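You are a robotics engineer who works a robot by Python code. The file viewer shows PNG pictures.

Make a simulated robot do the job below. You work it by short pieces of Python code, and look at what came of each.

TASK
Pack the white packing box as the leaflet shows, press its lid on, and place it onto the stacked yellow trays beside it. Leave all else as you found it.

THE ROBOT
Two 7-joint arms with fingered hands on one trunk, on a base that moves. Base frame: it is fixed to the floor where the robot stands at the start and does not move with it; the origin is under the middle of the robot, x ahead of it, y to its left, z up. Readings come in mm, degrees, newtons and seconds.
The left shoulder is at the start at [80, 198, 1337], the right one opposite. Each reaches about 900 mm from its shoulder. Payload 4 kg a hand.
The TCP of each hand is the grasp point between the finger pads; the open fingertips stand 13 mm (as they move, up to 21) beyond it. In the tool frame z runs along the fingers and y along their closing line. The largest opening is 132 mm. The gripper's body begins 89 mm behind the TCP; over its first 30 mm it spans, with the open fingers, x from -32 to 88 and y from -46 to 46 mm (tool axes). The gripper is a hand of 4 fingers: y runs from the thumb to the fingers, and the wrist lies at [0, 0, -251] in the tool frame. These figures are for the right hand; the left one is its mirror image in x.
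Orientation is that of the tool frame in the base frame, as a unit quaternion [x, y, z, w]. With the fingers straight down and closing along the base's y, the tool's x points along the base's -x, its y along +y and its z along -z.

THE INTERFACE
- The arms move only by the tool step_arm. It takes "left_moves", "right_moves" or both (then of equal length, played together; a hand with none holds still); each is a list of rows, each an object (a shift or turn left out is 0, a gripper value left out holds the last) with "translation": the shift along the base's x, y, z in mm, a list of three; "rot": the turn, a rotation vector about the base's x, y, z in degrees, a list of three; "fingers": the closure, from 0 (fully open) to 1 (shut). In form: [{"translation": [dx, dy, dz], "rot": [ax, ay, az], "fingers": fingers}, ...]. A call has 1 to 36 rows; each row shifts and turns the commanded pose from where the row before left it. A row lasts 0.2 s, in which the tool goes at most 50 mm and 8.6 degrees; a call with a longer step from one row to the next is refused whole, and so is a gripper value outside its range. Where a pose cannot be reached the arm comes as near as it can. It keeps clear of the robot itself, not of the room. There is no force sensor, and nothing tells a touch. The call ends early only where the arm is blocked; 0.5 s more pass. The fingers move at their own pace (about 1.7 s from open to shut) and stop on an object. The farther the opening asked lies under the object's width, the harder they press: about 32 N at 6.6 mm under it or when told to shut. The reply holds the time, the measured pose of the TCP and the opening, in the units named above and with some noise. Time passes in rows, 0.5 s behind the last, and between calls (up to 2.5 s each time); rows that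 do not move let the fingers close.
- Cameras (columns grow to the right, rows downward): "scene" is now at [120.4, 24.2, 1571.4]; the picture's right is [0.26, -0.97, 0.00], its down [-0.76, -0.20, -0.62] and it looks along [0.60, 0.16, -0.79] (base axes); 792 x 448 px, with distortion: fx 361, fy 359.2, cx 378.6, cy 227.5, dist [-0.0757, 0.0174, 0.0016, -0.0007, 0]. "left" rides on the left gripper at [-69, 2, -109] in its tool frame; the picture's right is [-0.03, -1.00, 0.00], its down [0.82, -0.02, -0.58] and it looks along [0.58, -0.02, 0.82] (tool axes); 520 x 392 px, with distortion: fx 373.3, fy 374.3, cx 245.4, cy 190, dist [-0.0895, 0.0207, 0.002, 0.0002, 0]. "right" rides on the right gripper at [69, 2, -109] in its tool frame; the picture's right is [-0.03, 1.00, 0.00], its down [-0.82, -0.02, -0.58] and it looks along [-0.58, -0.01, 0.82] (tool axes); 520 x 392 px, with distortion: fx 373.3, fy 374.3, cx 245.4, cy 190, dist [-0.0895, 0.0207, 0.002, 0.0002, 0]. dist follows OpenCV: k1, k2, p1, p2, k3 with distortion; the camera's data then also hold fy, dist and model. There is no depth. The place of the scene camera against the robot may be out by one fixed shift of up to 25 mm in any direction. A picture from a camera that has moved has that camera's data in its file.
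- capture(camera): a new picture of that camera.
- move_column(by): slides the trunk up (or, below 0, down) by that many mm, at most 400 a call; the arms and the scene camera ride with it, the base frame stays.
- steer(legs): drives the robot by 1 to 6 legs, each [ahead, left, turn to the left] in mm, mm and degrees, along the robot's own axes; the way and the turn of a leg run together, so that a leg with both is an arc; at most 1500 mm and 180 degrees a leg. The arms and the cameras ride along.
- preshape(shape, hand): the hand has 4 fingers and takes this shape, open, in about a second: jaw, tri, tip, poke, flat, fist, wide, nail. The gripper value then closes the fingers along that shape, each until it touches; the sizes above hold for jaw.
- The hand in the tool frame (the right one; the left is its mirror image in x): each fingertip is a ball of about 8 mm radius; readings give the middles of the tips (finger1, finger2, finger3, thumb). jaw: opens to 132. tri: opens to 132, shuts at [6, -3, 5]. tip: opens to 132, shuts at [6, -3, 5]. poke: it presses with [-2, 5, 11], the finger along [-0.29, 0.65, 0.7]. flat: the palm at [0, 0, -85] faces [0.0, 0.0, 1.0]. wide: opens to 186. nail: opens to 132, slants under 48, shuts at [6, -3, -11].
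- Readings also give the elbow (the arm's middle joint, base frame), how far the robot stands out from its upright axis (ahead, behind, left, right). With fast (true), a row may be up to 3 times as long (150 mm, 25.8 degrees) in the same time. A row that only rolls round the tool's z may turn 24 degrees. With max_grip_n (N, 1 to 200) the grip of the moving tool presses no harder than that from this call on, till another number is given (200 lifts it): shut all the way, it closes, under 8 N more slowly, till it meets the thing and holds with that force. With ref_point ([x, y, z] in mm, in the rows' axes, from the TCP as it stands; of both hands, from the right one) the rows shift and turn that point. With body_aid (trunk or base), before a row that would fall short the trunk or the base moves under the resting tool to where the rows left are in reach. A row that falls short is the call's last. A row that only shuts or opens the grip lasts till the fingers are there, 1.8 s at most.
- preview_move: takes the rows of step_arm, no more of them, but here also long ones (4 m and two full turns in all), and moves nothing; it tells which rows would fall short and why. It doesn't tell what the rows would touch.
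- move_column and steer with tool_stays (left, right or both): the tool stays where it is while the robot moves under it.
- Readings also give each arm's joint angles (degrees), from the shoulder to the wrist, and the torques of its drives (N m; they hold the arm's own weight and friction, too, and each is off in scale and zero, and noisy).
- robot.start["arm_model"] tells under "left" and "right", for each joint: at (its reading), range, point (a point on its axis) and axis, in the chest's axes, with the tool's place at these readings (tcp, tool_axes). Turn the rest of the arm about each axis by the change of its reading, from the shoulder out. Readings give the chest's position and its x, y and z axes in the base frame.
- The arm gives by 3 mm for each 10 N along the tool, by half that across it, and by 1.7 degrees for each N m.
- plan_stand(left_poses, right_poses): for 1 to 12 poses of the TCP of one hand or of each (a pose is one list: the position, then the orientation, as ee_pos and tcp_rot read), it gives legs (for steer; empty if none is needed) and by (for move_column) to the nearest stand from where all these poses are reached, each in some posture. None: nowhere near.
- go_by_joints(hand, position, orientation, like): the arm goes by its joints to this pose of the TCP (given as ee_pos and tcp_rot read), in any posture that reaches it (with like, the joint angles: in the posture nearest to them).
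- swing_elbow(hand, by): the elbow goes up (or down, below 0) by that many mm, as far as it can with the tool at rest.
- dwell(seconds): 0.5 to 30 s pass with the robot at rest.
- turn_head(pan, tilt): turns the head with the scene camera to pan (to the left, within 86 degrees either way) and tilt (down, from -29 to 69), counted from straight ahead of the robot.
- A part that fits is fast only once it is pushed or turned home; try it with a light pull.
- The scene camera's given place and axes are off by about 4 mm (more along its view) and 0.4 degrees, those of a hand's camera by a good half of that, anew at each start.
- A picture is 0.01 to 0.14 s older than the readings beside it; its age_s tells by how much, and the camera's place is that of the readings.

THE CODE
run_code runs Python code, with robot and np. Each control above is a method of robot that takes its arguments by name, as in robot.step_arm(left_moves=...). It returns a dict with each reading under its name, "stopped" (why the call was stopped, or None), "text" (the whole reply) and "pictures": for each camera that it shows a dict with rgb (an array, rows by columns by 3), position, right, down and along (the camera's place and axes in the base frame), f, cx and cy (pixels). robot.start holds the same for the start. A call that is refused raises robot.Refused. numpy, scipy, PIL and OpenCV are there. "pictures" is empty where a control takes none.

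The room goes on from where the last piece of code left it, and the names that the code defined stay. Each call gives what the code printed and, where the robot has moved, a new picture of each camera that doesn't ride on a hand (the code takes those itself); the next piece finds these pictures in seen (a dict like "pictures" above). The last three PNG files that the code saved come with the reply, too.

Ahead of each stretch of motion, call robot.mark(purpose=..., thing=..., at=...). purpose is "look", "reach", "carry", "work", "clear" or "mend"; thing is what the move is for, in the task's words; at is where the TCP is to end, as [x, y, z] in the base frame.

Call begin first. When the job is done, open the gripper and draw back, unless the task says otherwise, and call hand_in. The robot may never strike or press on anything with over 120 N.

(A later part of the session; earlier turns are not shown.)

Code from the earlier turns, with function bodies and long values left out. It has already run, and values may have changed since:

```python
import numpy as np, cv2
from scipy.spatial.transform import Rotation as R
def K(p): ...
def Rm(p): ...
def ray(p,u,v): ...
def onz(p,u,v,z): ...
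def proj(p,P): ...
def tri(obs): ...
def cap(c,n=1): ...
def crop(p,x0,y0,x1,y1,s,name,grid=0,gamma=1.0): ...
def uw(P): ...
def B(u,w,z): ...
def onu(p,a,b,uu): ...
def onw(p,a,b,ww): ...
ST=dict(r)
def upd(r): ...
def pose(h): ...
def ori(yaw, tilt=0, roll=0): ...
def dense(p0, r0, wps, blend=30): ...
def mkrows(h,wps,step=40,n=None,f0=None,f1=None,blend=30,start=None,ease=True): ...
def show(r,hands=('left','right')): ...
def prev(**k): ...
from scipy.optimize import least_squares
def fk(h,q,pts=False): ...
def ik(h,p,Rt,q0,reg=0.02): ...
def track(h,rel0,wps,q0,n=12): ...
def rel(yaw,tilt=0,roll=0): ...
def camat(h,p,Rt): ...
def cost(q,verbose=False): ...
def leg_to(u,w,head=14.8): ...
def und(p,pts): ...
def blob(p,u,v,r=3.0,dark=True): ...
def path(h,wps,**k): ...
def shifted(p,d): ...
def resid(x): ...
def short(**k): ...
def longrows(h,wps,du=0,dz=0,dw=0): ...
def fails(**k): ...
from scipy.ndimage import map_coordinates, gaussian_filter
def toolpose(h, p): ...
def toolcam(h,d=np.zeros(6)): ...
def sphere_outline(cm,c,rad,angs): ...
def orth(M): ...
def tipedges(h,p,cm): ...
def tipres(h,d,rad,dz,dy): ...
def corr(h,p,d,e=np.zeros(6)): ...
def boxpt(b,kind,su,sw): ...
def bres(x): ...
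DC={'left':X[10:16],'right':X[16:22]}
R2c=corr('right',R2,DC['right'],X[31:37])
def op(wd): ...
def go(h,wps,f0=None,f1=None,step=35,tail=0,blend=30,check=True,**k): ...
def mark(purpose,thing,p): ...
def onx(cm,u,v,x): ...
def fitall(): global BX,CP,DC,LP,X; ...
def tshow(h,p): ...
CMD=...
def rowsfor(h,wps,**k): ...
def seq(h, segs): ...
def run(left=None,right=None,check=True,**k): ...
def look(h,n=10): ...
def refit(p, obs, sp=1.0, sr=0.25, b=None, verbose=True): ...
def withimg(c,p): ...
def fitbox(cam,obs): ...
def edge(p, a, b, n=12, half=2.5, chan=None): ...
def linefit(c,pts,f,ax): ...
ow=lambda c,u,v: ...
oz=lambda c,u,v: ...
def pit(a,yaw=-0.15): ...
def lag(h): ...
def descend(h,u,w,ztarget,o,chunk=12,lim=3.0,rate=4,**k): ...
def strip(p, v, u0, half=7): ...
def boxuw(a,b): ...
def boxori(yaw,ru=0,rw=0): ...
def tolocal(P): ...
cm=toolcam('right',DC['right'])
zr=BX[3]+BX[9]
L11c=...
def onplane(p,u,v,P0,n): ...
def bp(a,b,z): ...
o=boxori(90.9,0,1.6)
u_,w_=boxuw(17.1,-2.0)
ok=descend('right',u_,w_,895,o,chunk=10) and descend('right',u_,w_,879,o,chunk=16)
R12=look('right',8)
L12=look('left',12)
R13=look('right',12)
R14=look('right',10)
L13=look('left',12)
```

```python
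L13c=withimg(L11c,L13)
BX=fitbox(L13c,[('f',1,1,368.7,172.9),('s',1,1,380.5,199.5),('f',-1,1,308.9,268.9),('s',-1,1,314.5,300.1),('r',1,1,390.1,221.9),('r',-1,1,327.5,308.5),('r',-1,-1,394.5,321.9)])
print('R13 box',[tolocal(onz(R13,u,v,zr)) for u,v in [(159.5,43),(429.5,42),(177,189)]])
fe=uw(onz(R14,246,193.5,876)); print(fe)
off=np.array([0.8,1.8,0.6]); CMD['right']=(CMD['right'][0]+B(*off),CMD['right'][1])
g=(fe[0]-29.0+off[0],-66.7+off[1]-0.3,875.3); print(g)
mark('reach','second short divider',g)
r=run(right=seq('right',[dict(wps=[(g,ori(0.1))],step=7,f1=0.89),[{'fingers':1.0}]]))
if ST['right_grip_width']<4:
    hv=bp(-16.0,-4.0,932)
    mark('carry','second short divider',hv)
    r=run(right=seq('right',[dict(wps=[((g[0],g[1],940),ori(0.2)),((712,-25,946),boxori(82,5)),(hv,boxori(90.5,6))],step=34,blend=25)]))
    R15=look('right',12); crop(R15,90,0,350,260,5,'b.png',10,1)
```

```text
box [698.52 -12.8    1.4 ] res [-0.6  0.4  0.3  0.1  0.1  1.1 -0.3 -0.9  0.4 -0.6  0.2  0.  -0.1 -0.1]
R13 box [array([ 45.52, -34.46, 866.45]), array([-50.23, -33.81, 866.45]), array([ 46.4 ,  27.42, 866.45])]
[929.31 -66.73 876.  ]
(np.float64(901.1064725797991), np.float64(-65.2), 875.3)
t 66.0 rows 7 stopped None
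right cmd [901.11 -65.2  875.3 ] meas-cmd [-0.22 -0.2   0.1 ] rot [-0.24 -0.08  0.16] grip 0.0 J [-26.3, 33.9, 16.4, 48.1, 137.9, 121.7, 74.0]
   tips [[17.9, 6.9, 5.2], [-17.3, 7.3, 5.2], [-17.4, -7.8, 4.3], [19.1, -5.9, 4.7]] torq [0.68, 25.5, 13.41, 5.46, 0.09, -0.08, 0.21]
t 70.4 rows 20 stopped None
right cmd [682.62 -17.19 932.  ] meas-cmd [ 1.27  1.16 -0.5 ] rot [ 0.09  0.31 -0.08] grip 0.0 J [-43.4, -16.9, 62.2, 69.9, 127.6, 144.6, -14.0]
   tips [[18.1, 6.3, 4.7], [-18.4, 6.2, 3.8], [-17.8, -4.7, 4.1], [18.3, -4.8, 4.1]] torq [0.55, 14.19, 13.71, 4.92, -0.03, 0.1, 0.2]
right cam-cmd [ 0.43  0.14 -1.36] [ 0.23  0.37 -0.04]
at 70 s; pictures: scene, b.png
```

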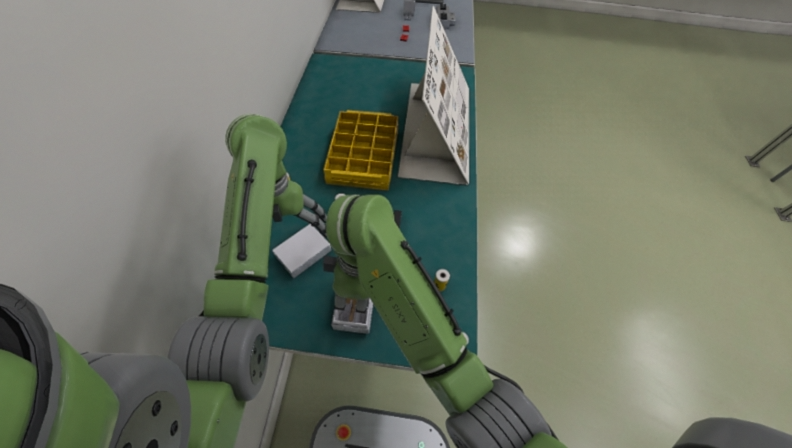

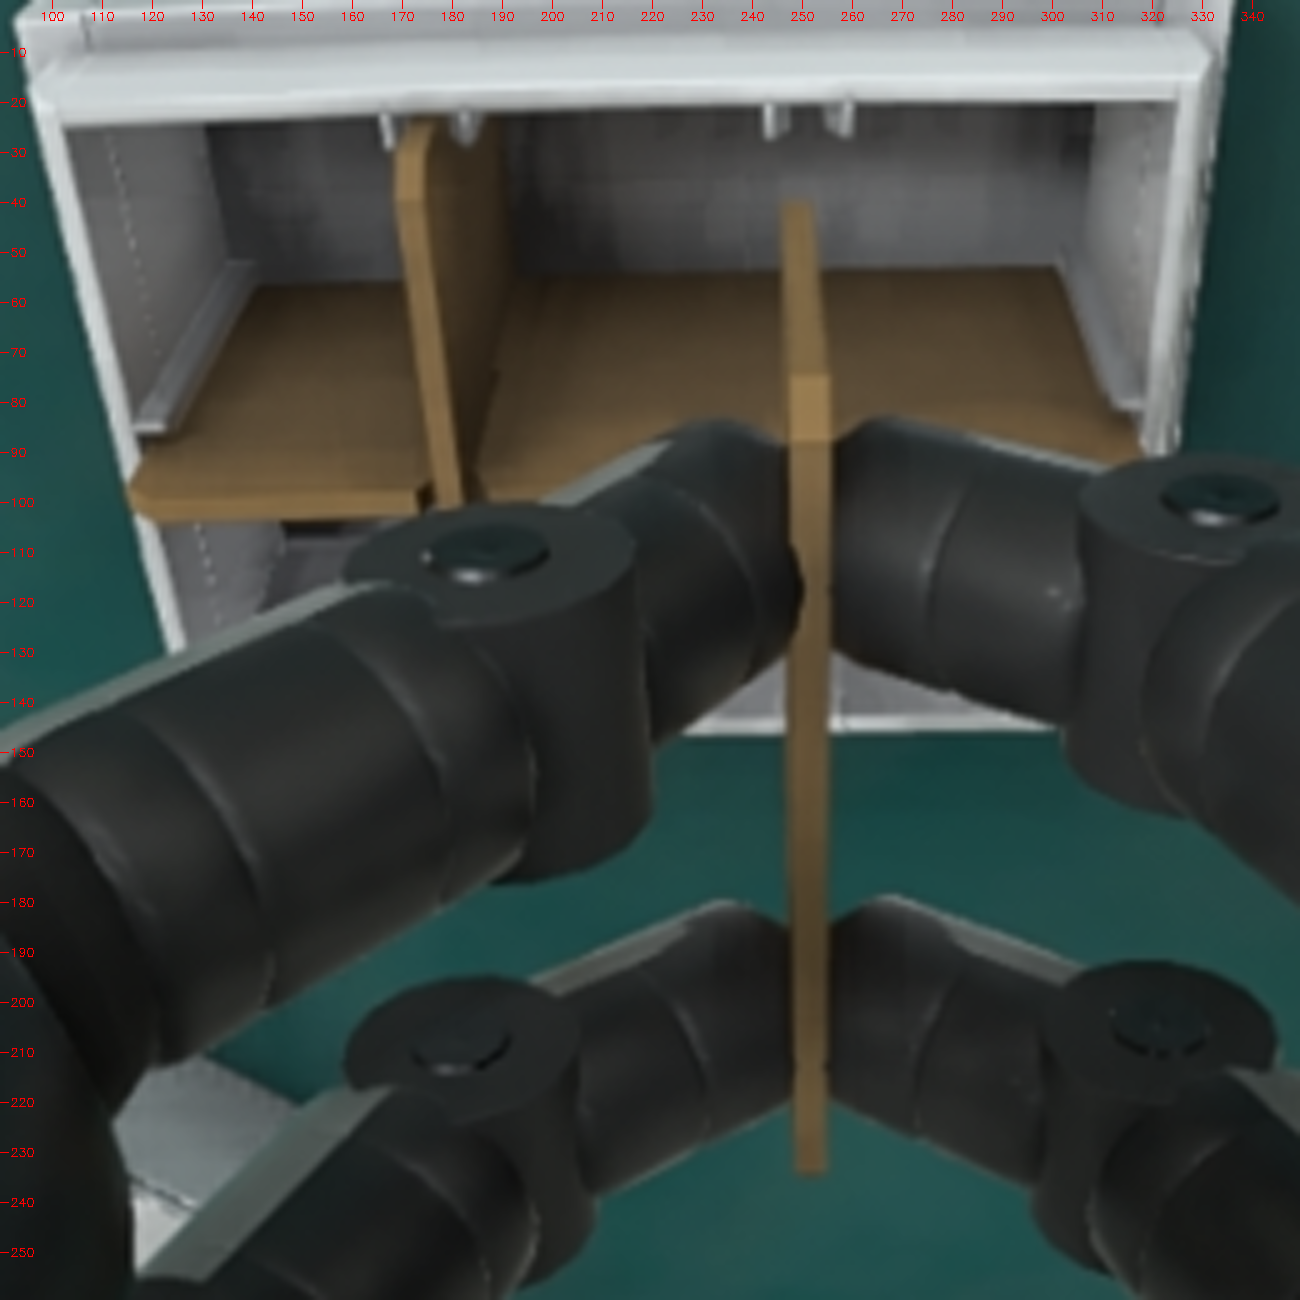

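```python
print('top (tool)',[onz(cm,u,v,-1) for u,v in [(251.7,87.7),(251.7,233.9)]],onz(cm,251.5,74.5,2),'bottom',onz(cm,248.9,39.9,47))
print('box (cmd frame, local)',[tolocal(onz(R15,u,v,zr)) for u,v in [(102.1,25.1),(243.3,20.4),(258.9,20.1),(324.9,19.5),(257.5,143)]])
cp,cq=CMD['right']; print('corner local',tolocal(cp+cq.apply(onz(cm,248.9,39.9,47))),'top',[tolocal(cp+cq.apply(onz(cm,u,v,-1))) for u,v in [(251.7,87.7),(251.7,233.9)]])
```

```text
top (tool) [array([26.9 ,  1.25, -1.  ]), array([-30.39,   0.23,  -1.  ])] [29.89  1.29  2.  ] bottom [29.4   0.87 47.  ]
box (cmd frame, local) [array([ 47.01, -31.48, 866.45]), array([-14.41, -31.34, 866.45]), array([-21.09, -31.35, 866.45]), array([-49.41, -31.33, 866.45]), array([-20.59,  32.08, 866.45])]
corner local [-16.62 -28.33 882.18] top [array([-17.01, -30.87, 930.18]), array([-16.49,  26.12, 936.17])]
at 70 s; pictures: none, as the robot has not moved
```

```python
mark('carry','second short divider',bp(-16.7,-2,874))
r=run(right=seq('right',[dict(wps=[(bp(-16.7,-5.6,928),boxori(90.9,6,0.4))],n=2),dict(wps=[(bp(-16.7,-5.6,919.5),boxori(90.9,6,0.4))],n=2,ease=False)]))
R16=look('right',12); crop(R16,90,0,350,200,5,'b.png',10,1)
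```

```text
t 71.5 rows 4 stopped None
right cmd [681.96 -18.81 919.5 ] meas-cmd [ 0.56 -0.07 -0.8 ] rot [0.02 0.01 0.08] grip 0.0 J [-43.3, -17.0, 60.0, 70.9, 129.3, 142.4, -13.0]
   tips [[18.1, 6.3, 4.7], [-18.4, 6.2, 3.8], [-17.8, -4.7, 4.1], [18.3, -4.8, 4.1]] torq [0.66, 13.91, 13.09, 5.48, 0.17, -0.11, 0.21]
right cam-cmd [0.44 0.   1.01] [0.07 0.04 0.  ]
at 72 s; pictures: scene, b.png
```

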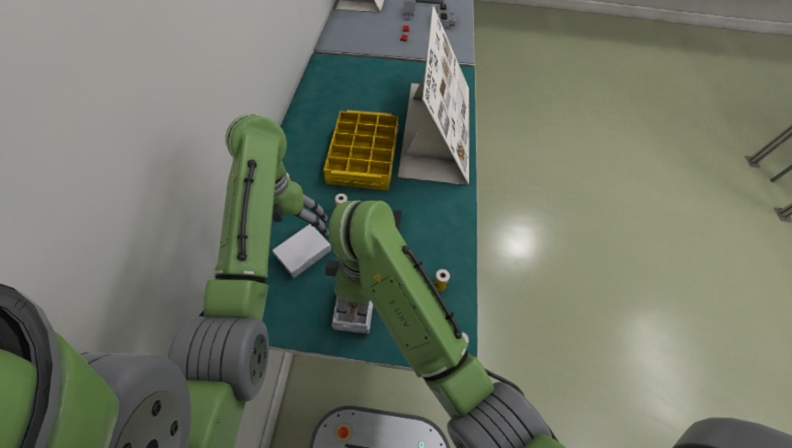

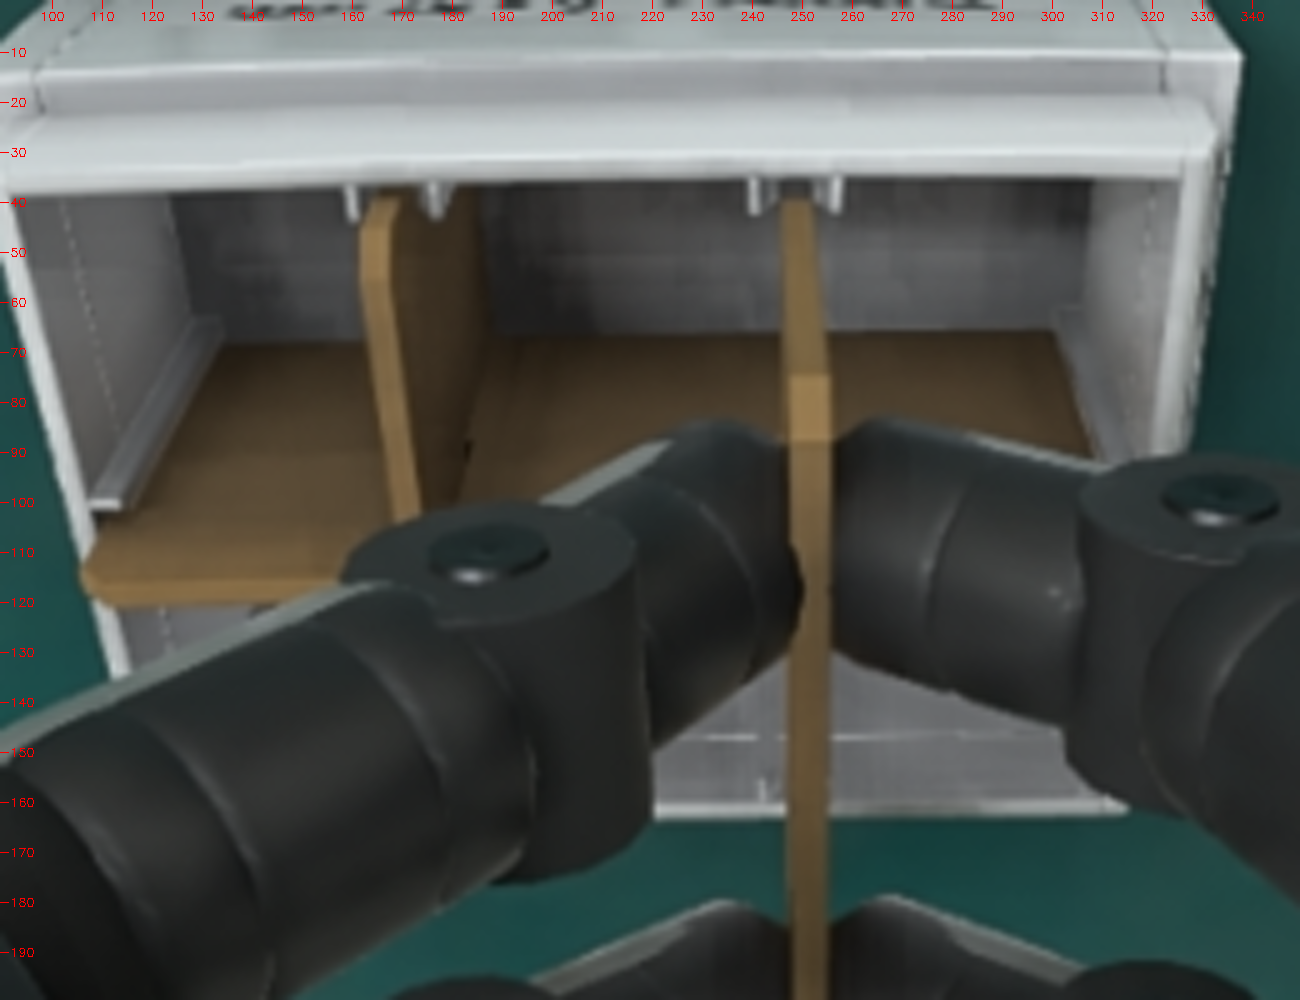

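```python
a=-16.6
r=run(right=seq('right',[dict(wps=[(bp(a,-5.3,913),boxori(90.5,6,0.4))],n=2,ease=False),dict(wps=[(bp(a,-6.9,913),boxori(90.5,6,0.4))],n=1),dict(wps=[(bp(a,-4.9,911.3),boxori(90.5,3,0.4))],n=2),dict(wps=[(bp(a,-2.7,908),boxori(90.5,0,0.4))],n=2),dict(wps=[(bp(a,-2.4,905),boxori(90.5,0,0.4))],n=1)]))
o=boxori(90.5,0,0.4); u_,w_=boxuw(a,-2.4)
ok=lag('right')<2.5 and descend('right',u_,w_,895,o,chunk=10) and descend('right',u_,w_,879,o,chunk=16)
if ok:
    mark('work','second short divider',(u_,w_,874))
    r=run(right=seq('right',[dict(wps=[((u_,w_,869),o)],n=3,ease=False)]))
R12=look('right',8); L12=look('left',12); crop(R12,0,0,520,392,2,'b.png',50,1); crop(L12,290,160,450,392,5,'c.png',10,1)
```

```text
t 73.4 rows 8 stopped None
right cmd [681.98 -15.6  905.  ] meas-cmd [0.16 0.76 0.6 ] rot [ 0.05 -0.08 -0.03] grip 0.0 J [-46.5, -13.3, 59.4, 64.6, 123.6, 143.7, -12.0]
   tips [[18.1, 6.3, 4.7], [-18.4, 6.2, 3.8], [-17.8, -4.7, 4.1], [18.3, -4.8, 4.1]] torq [0.75, 14.62, 13.09, 5.31, 0.07, -0.09, 0.19]
t 74.2 rows 2 stopped None
right cmd [681.98 -15.6  895.  ] meas-cmd [-0.03  1.64  0.4 ] rot [ 0.21 -0.1  -0.12] grip 0.0 J [-46.5, -12.7, 56.9, 65.4, 125.3, 141.4, -10.3]
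   tips [[18.1, 6.3, 4.7], [-18.4, 6.2, 3.8], [-17.8, -4.7, 4.1], [18.3, -4.8, 4.1]] torq [0.84, 14.3, 13.21, 5.45, -0.01, -0.12, 0.21]
t 75.5 rows 4 stopped None
right cmd [681.98 -15.6  879.  ] meas-cmd [-0.06  1.13  0.2 ] rot [ 0.21 -0.1  -0.03] grip 0.0 J [-46.5, -11.9, 53.5, 66.3, 127.8, 138.1, -7.8]
   tips [[18.1, 6.3, 4.7], [-18.4, 6.2, 3.8], [-17.8, -4.7, 4.1], [18.3, -4.8, 4.1]] torq [0.4, 15.2, 13.2, 5.39, 0.11, -0.13, 0.23]
t 76.3 rows 3 stopped None
right cmd [681.98 -15.6  869.  ] meas-cmd [ 0.05 -0.04  3.8 ] rot [ 0.21 -0.1  -0.12] grip 0.0 J [-46.5, -11.4, 52.1, 66.5, 128.8, 136.5, -6.7]
   tips [[18.1, 6.3, 4.7], [-18.4, 6.2, 3.8], [-17.8, -4.7, 4.1], [18.3, -4.8, 4.1]] torq [0.78, 10.93, 9.64, 3.51, -0.04, -0.17, 0.1]
right cam-cmd [-0.06  0.68  3.93] [ 0.19 -0.18 -0.19]
left cam-cmd [-0.79  0.09 -1.59] [ 0.01  0.1  -0.14]
at 76 s; pictures: scene, b.png, c.png
```

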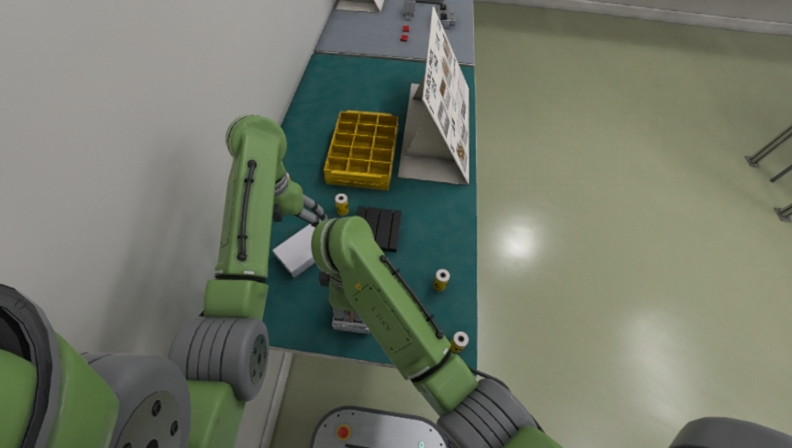

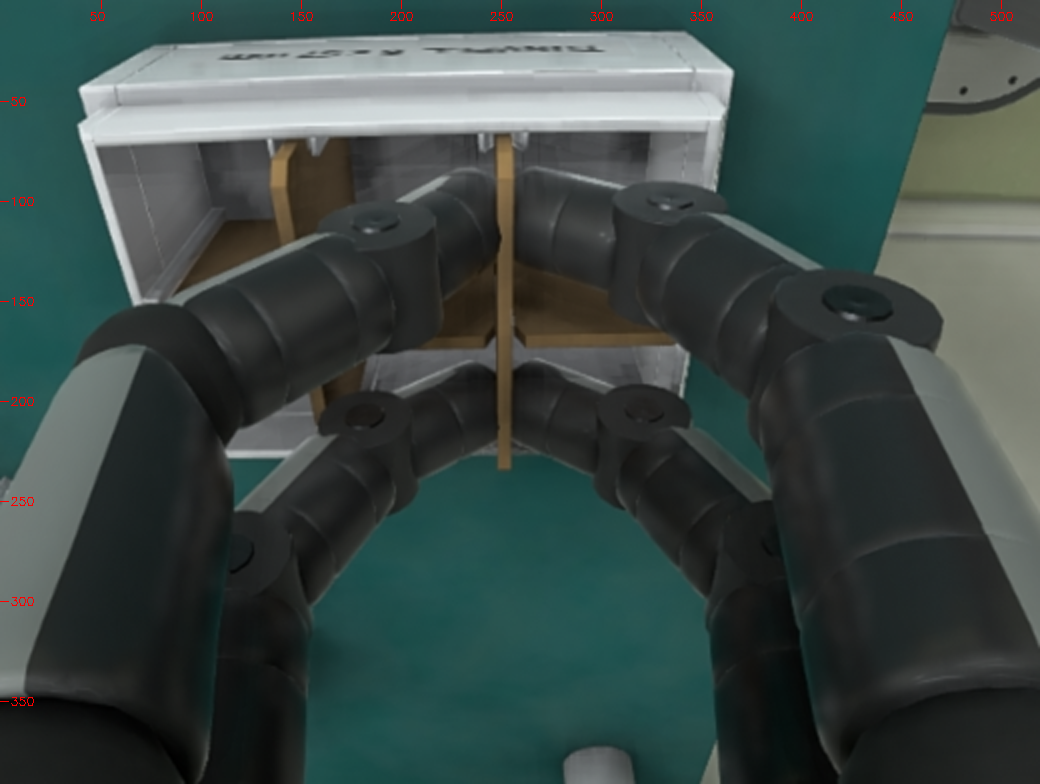

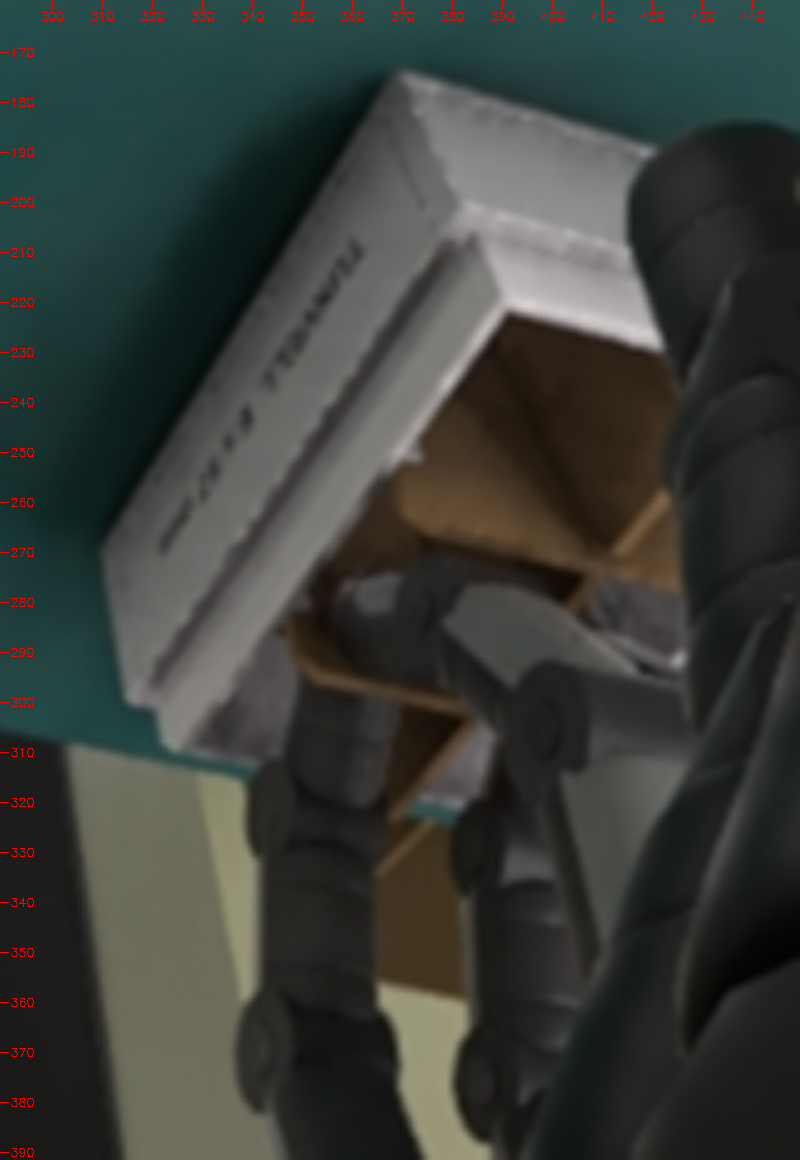

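```python
mark('clear','second short divider',(755,-185,938))
r=run(right=seq('right',[dict(wps=[((u_,w_,873),o)],n=1),[{'fingers':op(15)}],dict(wps=[((u_,w_,895),o)],n=2,ease=False),dict(wps=[((u_+4,w_-10,918),o),((755,-185,938),ori(90))],step=36,f0=op(15),f1=0,blend=20)]))
mark('reach','white roll',(922,239,878))
r=upd(robot.preshape(shape='tri',hand='left')); print(ST['left_fingertips'],ST['left_grip_width'])
R17=look('right',16); L14=look('left',12); crop(R17,0,0,520,392,2,'a.png',50,1); crop(L14,0,0,520,392,2,'b.png',50,1); crop(R17,230,200,400,335,8,'c.png',10,1)
```

```text
t 80.4 rows 12 stopped None
right cmd [ 755. -185.  938.] meas-cmd [1.58 0.93 3.1 ] rot [-0.    0.    0.15] grip 130.7 J [-19.7, -25.7, 75.6, 63.2, 119.0, 149.0, -41.6]
   tips [[17.8, 74.5, 4.9], [-18.1, 74.2, 5.8], [-18.2, -74.7, 4.9], [19.2, -74.2, 5.4]] torq [0.41, 12.46, 13.66, 4.97, -0.09, 0.05, 0.21]
[[-17.3, 74.6, 5.1], [16.8, 73.6, 4.8], [18.9, -74.3, 4.5], [-19.4, -74.5, 5.3]] 131.8
right cam-cmd [0.64 1.14 2.11] [0.01 0.06 0.23]
left cam-cmd [ 0.09  0.41 -1.2 ] [-0.05  0.16 -0.22]
at 81 s; pictures: scene, a.png, b.png, c.png
```

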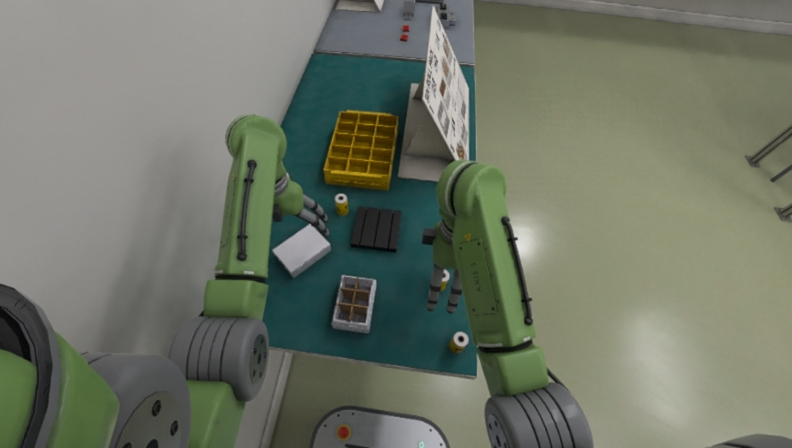

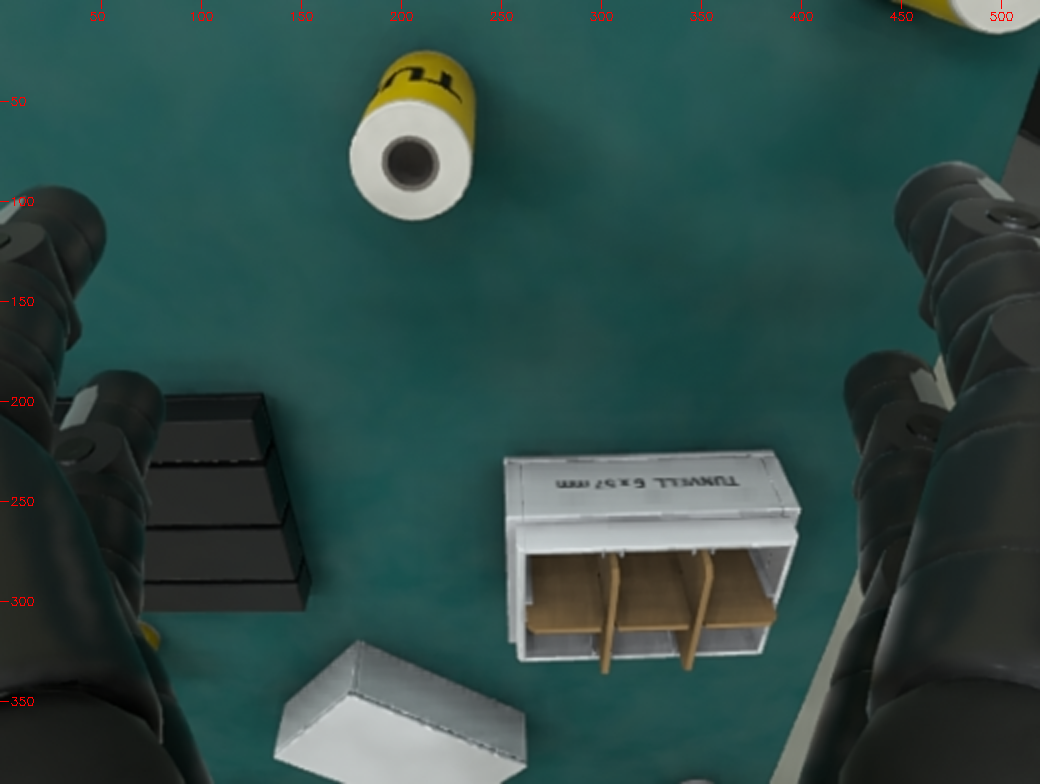

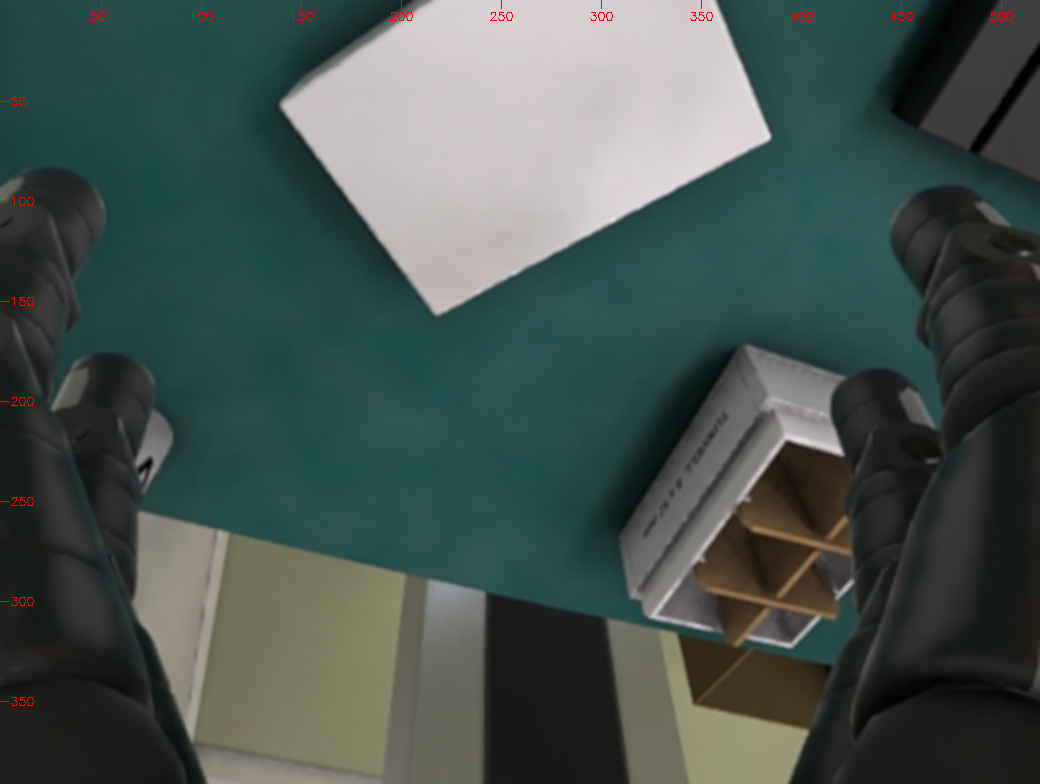

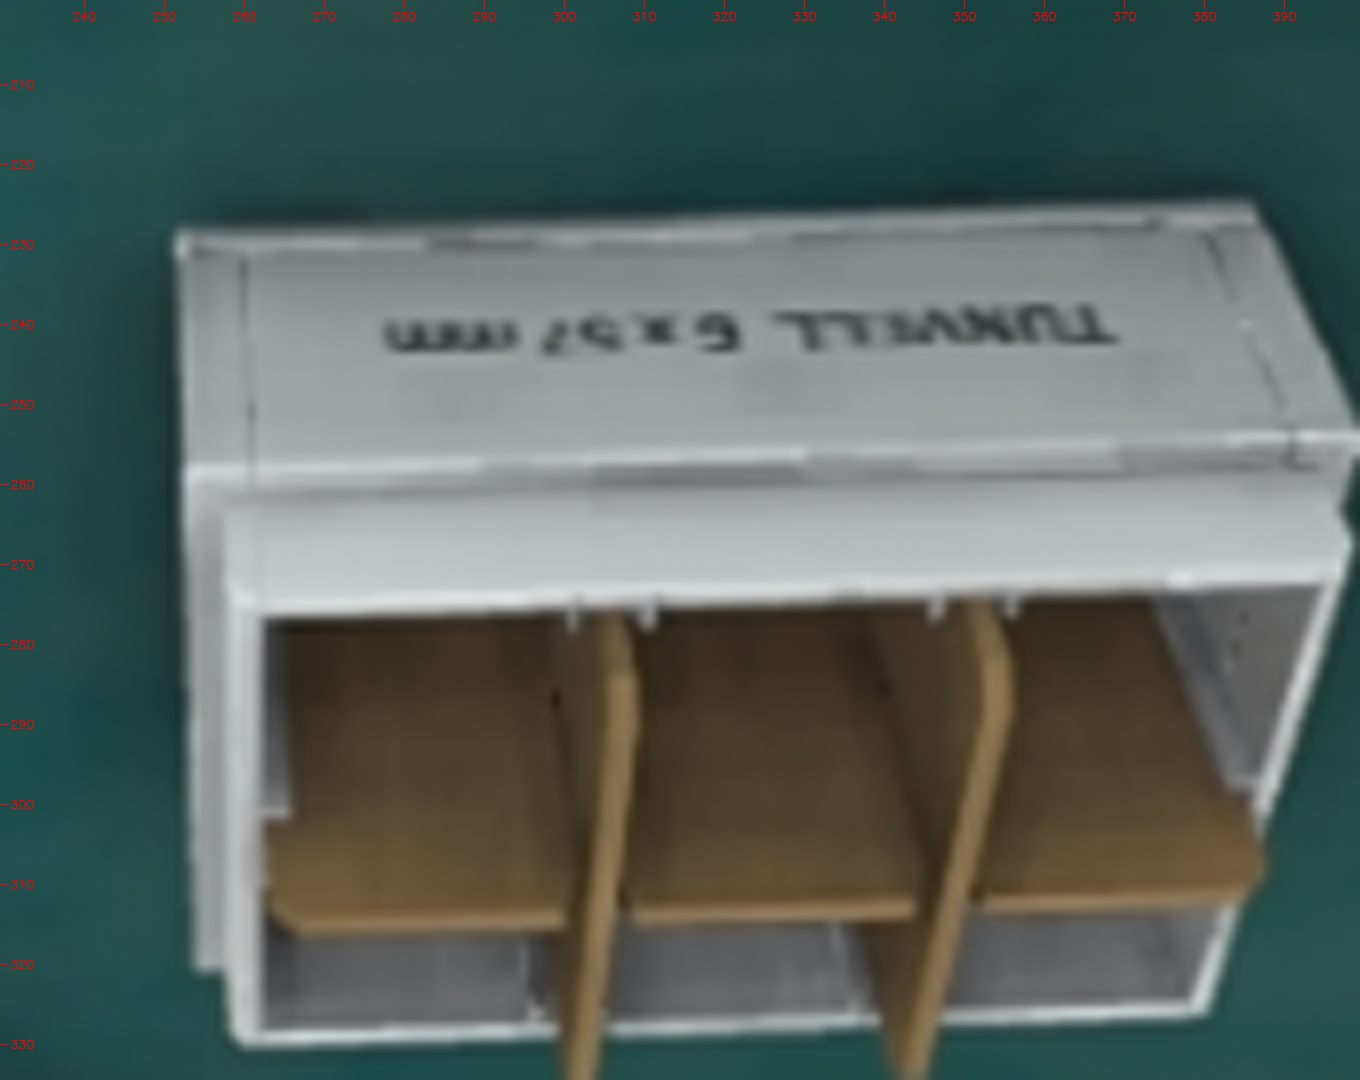

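```python
def circ(p,c,rad,z,angs=range(0,360,10),half=2.0,chan=None,verbose=True):
    # fit a horizontal circle (centre u,w and radius) at height z to edges in the picture
    im=p['rgb'].astype(float); c=np.array(c[:2],float)
    for it in range(3):
        pts=[]; ts=np.arange(-half,half+.01,.05)
        for a in np.radians(list(angs)):
            d=np.array([np.cos(a),np.sin(a)]); P=np.array([B(*(c+(rad+t)*d),z) for t in ts]); px=proj(p,P)
            if px.min()<1 or px[:,0].max()>518 or px[:,1].max()>390: continue
            pr=np.stack([map_coordinates(im[...,k],[px[:,1],px[:,0]],order=3) for k in range(3)],1)
            g=np.linalg.norm(np.gradient(pr,axis=0),axis=1) if chan is None else np.abs(np.gradient(pr@chan))
            wt=np.clip(g-.6*g.max(),0,None); pts.append(c+(rad+(wt@ts)/wt.sum())*d)
        pts=np.array(pts); s=least_squares(lambda x:np.linalg.norm(pts-x[:2],axis=1)-x[2],np.r_[c,rad],loss='soft_l1',f_scale=.15); c=s.x[:2]; rad=s.x[2]
    if verbose: print('circle',s.x,'rms',np.round(np.std(s.fun),2),'n',len(pts))
    return s.x
def rebase(h,off,rot=(0,0,0)): CMD[h]=(CMD[h][0]+B(*off),R.from_rotvec(np.radians(B(*rot)))*CMD[h][1])
R17c=corr('right',R17['raw'],DC['right'])
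obs17=[('f',1,-1,251.5,228),('f',-1,-1,385.7,224.3),('s',1,-1,252.4,257.3),('s',-1,-1,399.5,253.2),('r',1,-1,262.3,276.8),('r',-1,-1,394,272.3),('r',1,1,262.2,328),('r',-1,1,378.3,324.5),('s',1,1,253.6,320.5)]
BX=fitbox(R17c,obs17)
c=uw(onz(R17c,205,81,878.6)); y3=circ(R17c,c,14.2,878.6); circ(R17c,c,6.5,878.6,half=1)
circ(R2c,(775.3,-192.3),14.2,878.6); circ(CP[3],(945,62.5),14.2,878.6)
print('y3 foot',circ(R17c,y3,14.2,821.6,angs=range(-150,-20,10),half=3))
rebase('left',(0,0.3,-1.0),(0,0.15,-0.15))
r=run(left=seq('left',[dict(wps=[((900,222,935),ori(2)),((925,239,912),ori(0))],step=22,f0=0.2,f1=op(56),blend=25)]))
L15=look('left',12); crop(L15,0,0,520,392,3,'a.png',50,0.9)
```

```text
box [700.43 -14.15   0.42] res [-0.2 -0.   0.9  0.  -0.5  0.   0.3 -0.1 -0.7 -0.1  0.5  0.4 -0.3  0.3
  0.1  0.2  0.1  0.1]
circle [ 775.48 -191.97   14.2 ] rms 0.2 n 36
circle [ 775.54 -191.57    6.69] rms 0.05 n 36
circle [ 774.65 -192.75   14.22] rms 0.26 n 36
circle [945.31  62.16  14.31] rms 0.17 n 36
circle [ 774.34 -193.4    11.83] rms 0.75 n 13
y3 foot [ 774.34 -193.4    11.83]
t 84.4 rows 10 stopped None
left cmd [925. 239. 912.] meas-cmd [1.17 0.35 0.2 ] rot [0.01 0.11 0.13] grip 55.4 J [16.4, 23.1, 45.7, 29.8, 42.2, -122.2, 116.0]
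   tips [[-17.6, 36.1, 4.4], [18.0, 34.2, 5.0], [18.0, -36.0, 4.8], [-18.7, -35.8, 5.0]] torq [-1.65, 18.63, 11.85, 8.25, 0.11, -0.05, -0.04]
left cam-cmd [ 0.48 -2.55  1.11] [-0.14  0.09  0.12]
at 84 s; pictures: scene, a.png
```

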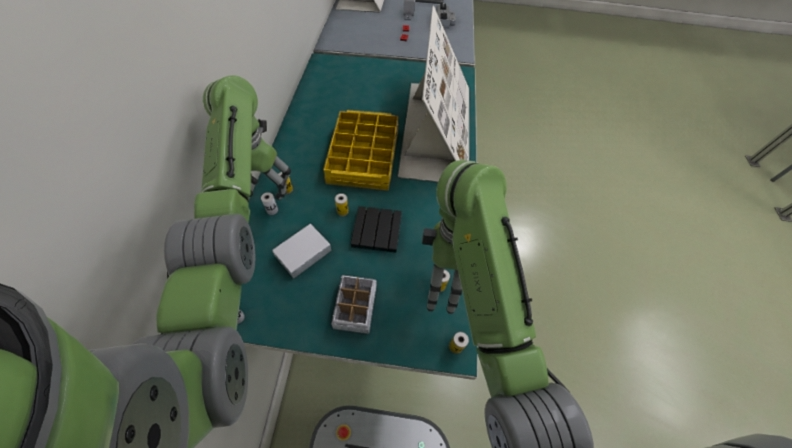

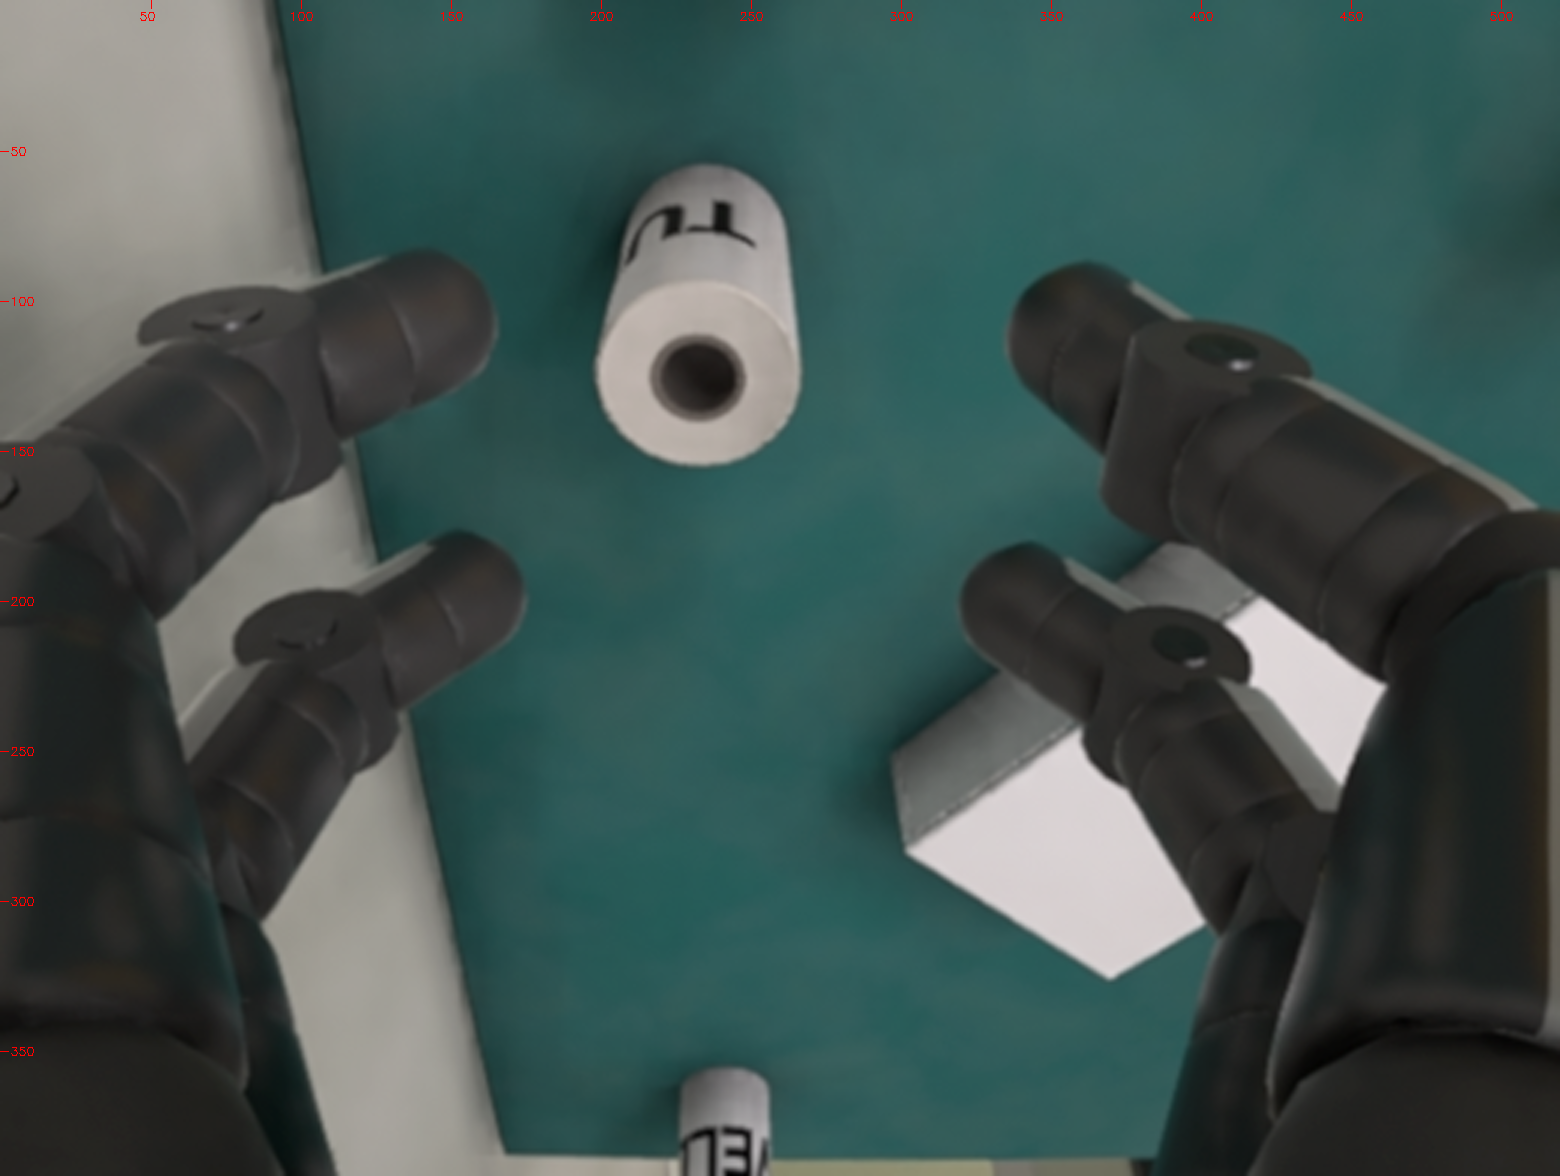

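```python
print(ST['left_shape'])
def findroll(p,u,v,z=878.6):
    c=uw(onz(p,u,v,z)); a=circ(p,c,6.7,z,half=1.5); b=circ(p,a,14.25,z,half=1.2); return (a[:2]+b[:2])/2
c=findroll(L15,232.5,125.5)
g=(c[0],c[1],877.0); mark('reach','white roll',g)
r=run(left=seq('left',[dict(wps=[((c[0],c[1],897),ori(0)),(g,ori(0))],step=10,f1=op(28),blend=6)]))
L16=look('left',8); c2=findroll(L16,*proj(L16,B(c[0],c[1],878.6))[0]); print(c2-c); crop(L16,0,0,520,392,2,'a.png',50,0.9)
```

```text
tri
circle [923.23 245.27   6.54] rms 0.08 n 36
circle [923.44 245.17  13.93] rms 0.29 n 36
t 85.9 rows 6 stopped None
left cmd [923.33 245.22 877.  ] meas-cmd [0.93 0.22 0.1 ] rot [0.01 0.11 0.13] grip 27.9 J [17.2, 24.3, 40.0, 29.8, 38.5, -115.5, 111.5]
   tips [[-17.7, 22.5, 4.9], [17.4, 21.5, 4.6], [18.2, -21.8, 5.1], [-18.6, -22.3, 5.7]] torq [-1.34, 17.95, 12.55, 8.04, 0.13, 0.06, 0.0]
left cam-cmd [0.49 0.57 0.28] [-0.14  0.23  0.05]
circle [923.67 244.48   6.53] rms 0.09 n 36
circle [923.99 244.49  13.8 ] rms 0.17 n 36
[ 0.49 -0.73]
at 86 s; pictures: scene, a.png
```

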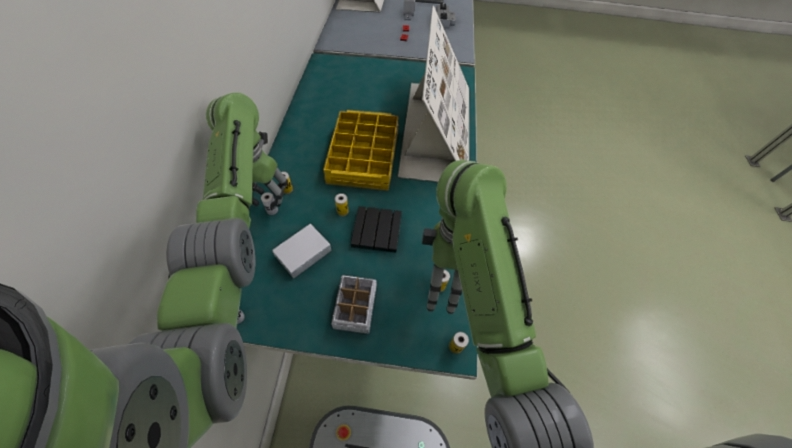

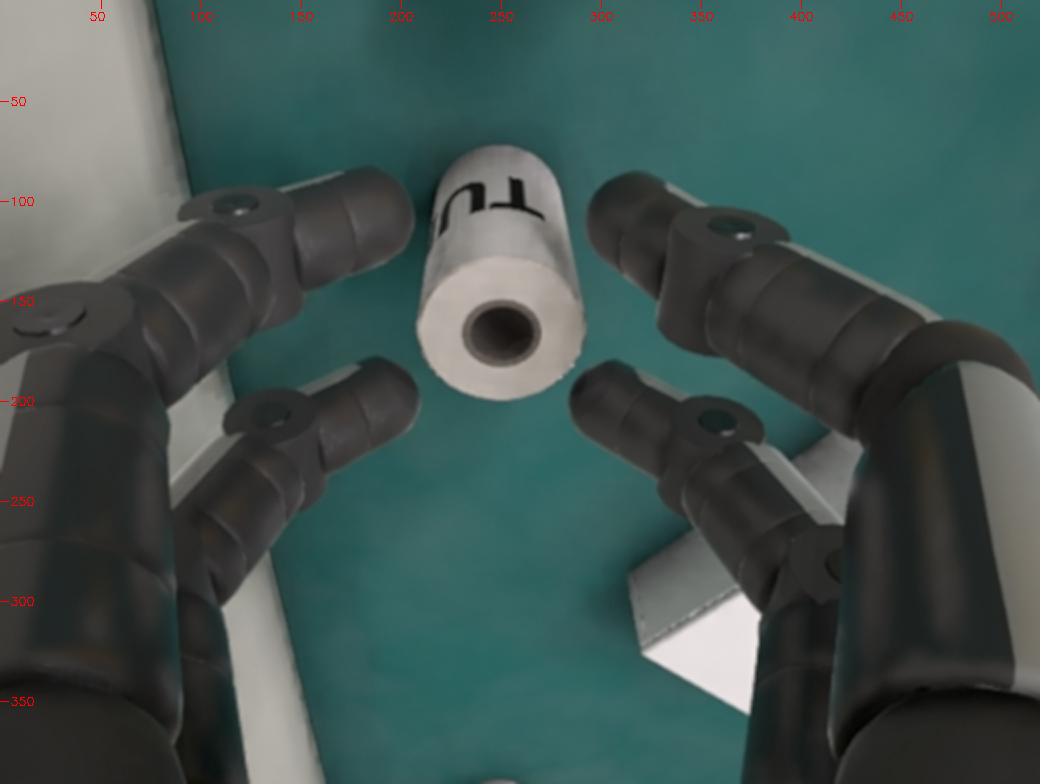

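```python
r=run(left=[{'fingers':1.0}],max_grip_n=12)
L17=look('left',8); c3=findroll(L17,*proj(L17,B(c[0],c[1],878.6))[0]); print(c3-c); crop(L17,100,30,400,260,4,'a.png',20,0.9)
```

```text
t 87.6 rows 1 stopped None
left cmd [923.33 245.22 877.  ] meas-cmd [1.09 0.08 0.4 ] rot [0.01 0.11 0.13] grip 1.9 J [17.2, 24.2, 40.1, 29.9, 38.5, -115.5, 111.5]
   tips [[-17.9, 7.2, 3.5], [17.9, 4.4, 2.7], [17.6, -7.5, 4.1], [-19.9, -4.4, 4.0]] torq [-1.32, 18.16, 12.04, 7.94, 0.17, -0.04, 0.05]
left cam-cmd [0.63 0.47 0.47] [-0.13  0.14  0.08]
circle [923.24 243.87   6.67] rms 0.08 n 36
circle [923.24 244.03  13.67] rms 0.46 n 36
[-0.09 -1.27]
at 88 s; pictures: scene, a.png
```

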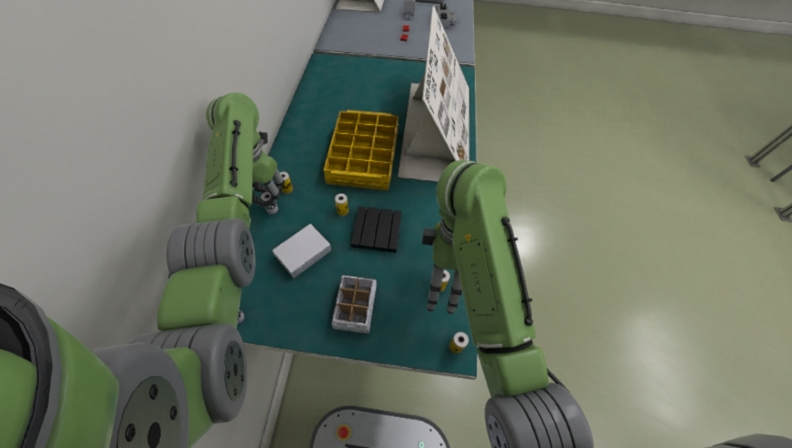

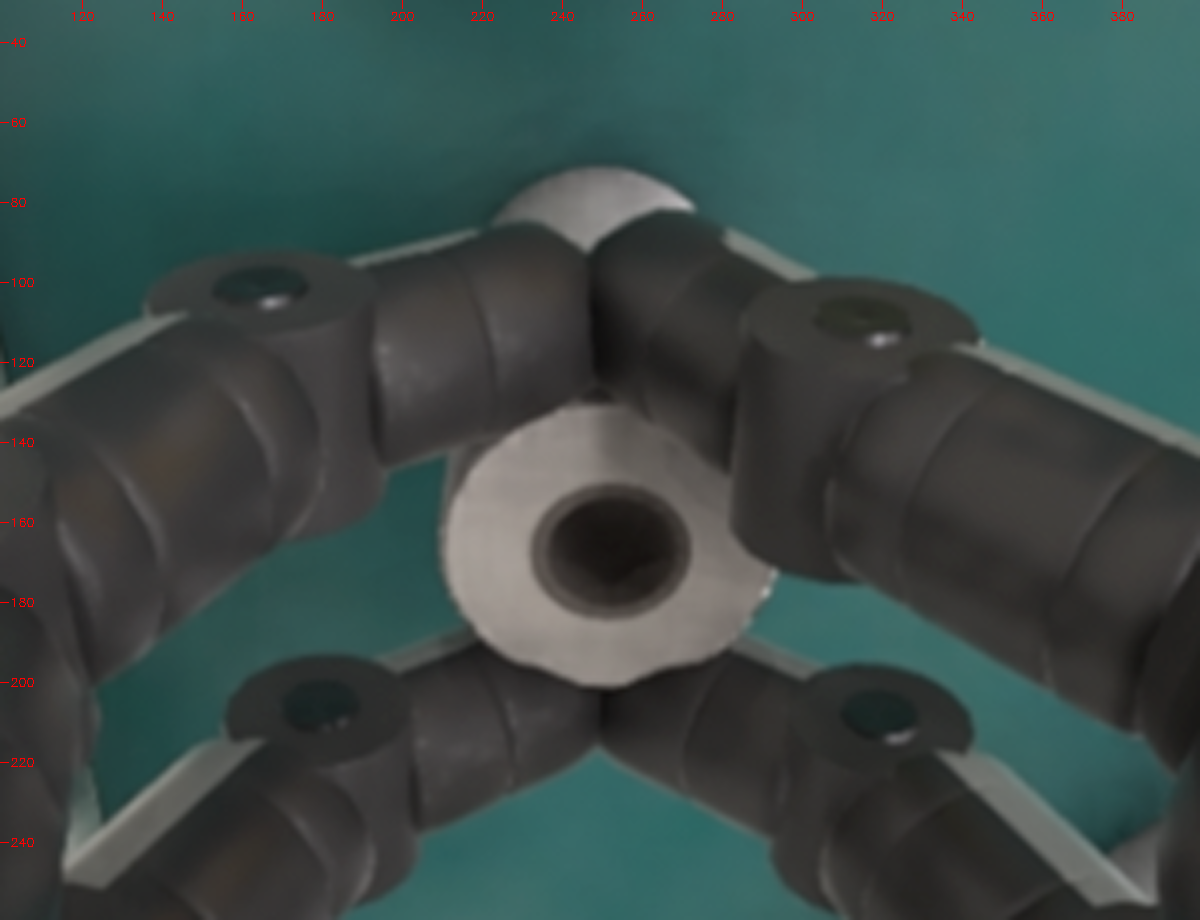

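```python
hv=bp(35.5,19.5,937)
mark('carry','white roll',bp(33,16.5,890))
r=run(left=seq('left',[dict(wps=[((c[0],c[1]-3,925),ori(0)),((hv[0]+25,hv[1]+25,947),boxori(0)),(hv,boxori(0))],step=30,blend=22)]))
L18=look('left',12); R18=look('right',12); crop(L18,130,0,400,260,5,'a.png',10,1); crop(R18,220,250,400,392,7,'b.png',10,1)
```

```text
t 91.0 rows 14 stopped None
left cmd [735.79   5.61 937.  ] meas-cmd [ 2.18 -1.38  0.4 ] rot [ 0.21 -0.14  0.29] grip 1.1 J [-13.7, -41.6, 92.0, 57.5, 52.0, -137.6, 156.7]
   tips [[-18.9, 5.2, 4.0], [17.9, 4.4, 2.7], [17.6, -7.5, 4.1], [-19.9, -4.4, 4.0]] torq [-1.19, 7.56, 11.81, 7.76, 0.02, -0.01, 0.04]
left cam-cmd [ 0.77 -1.59  2.66] [ 0.08 -0.11  0.2 ]
right cam-cmd [1.87 0.21 1.07] [0.06 0.07 0.17]
at 91 s; pictures: scene, a.png, b.png
```

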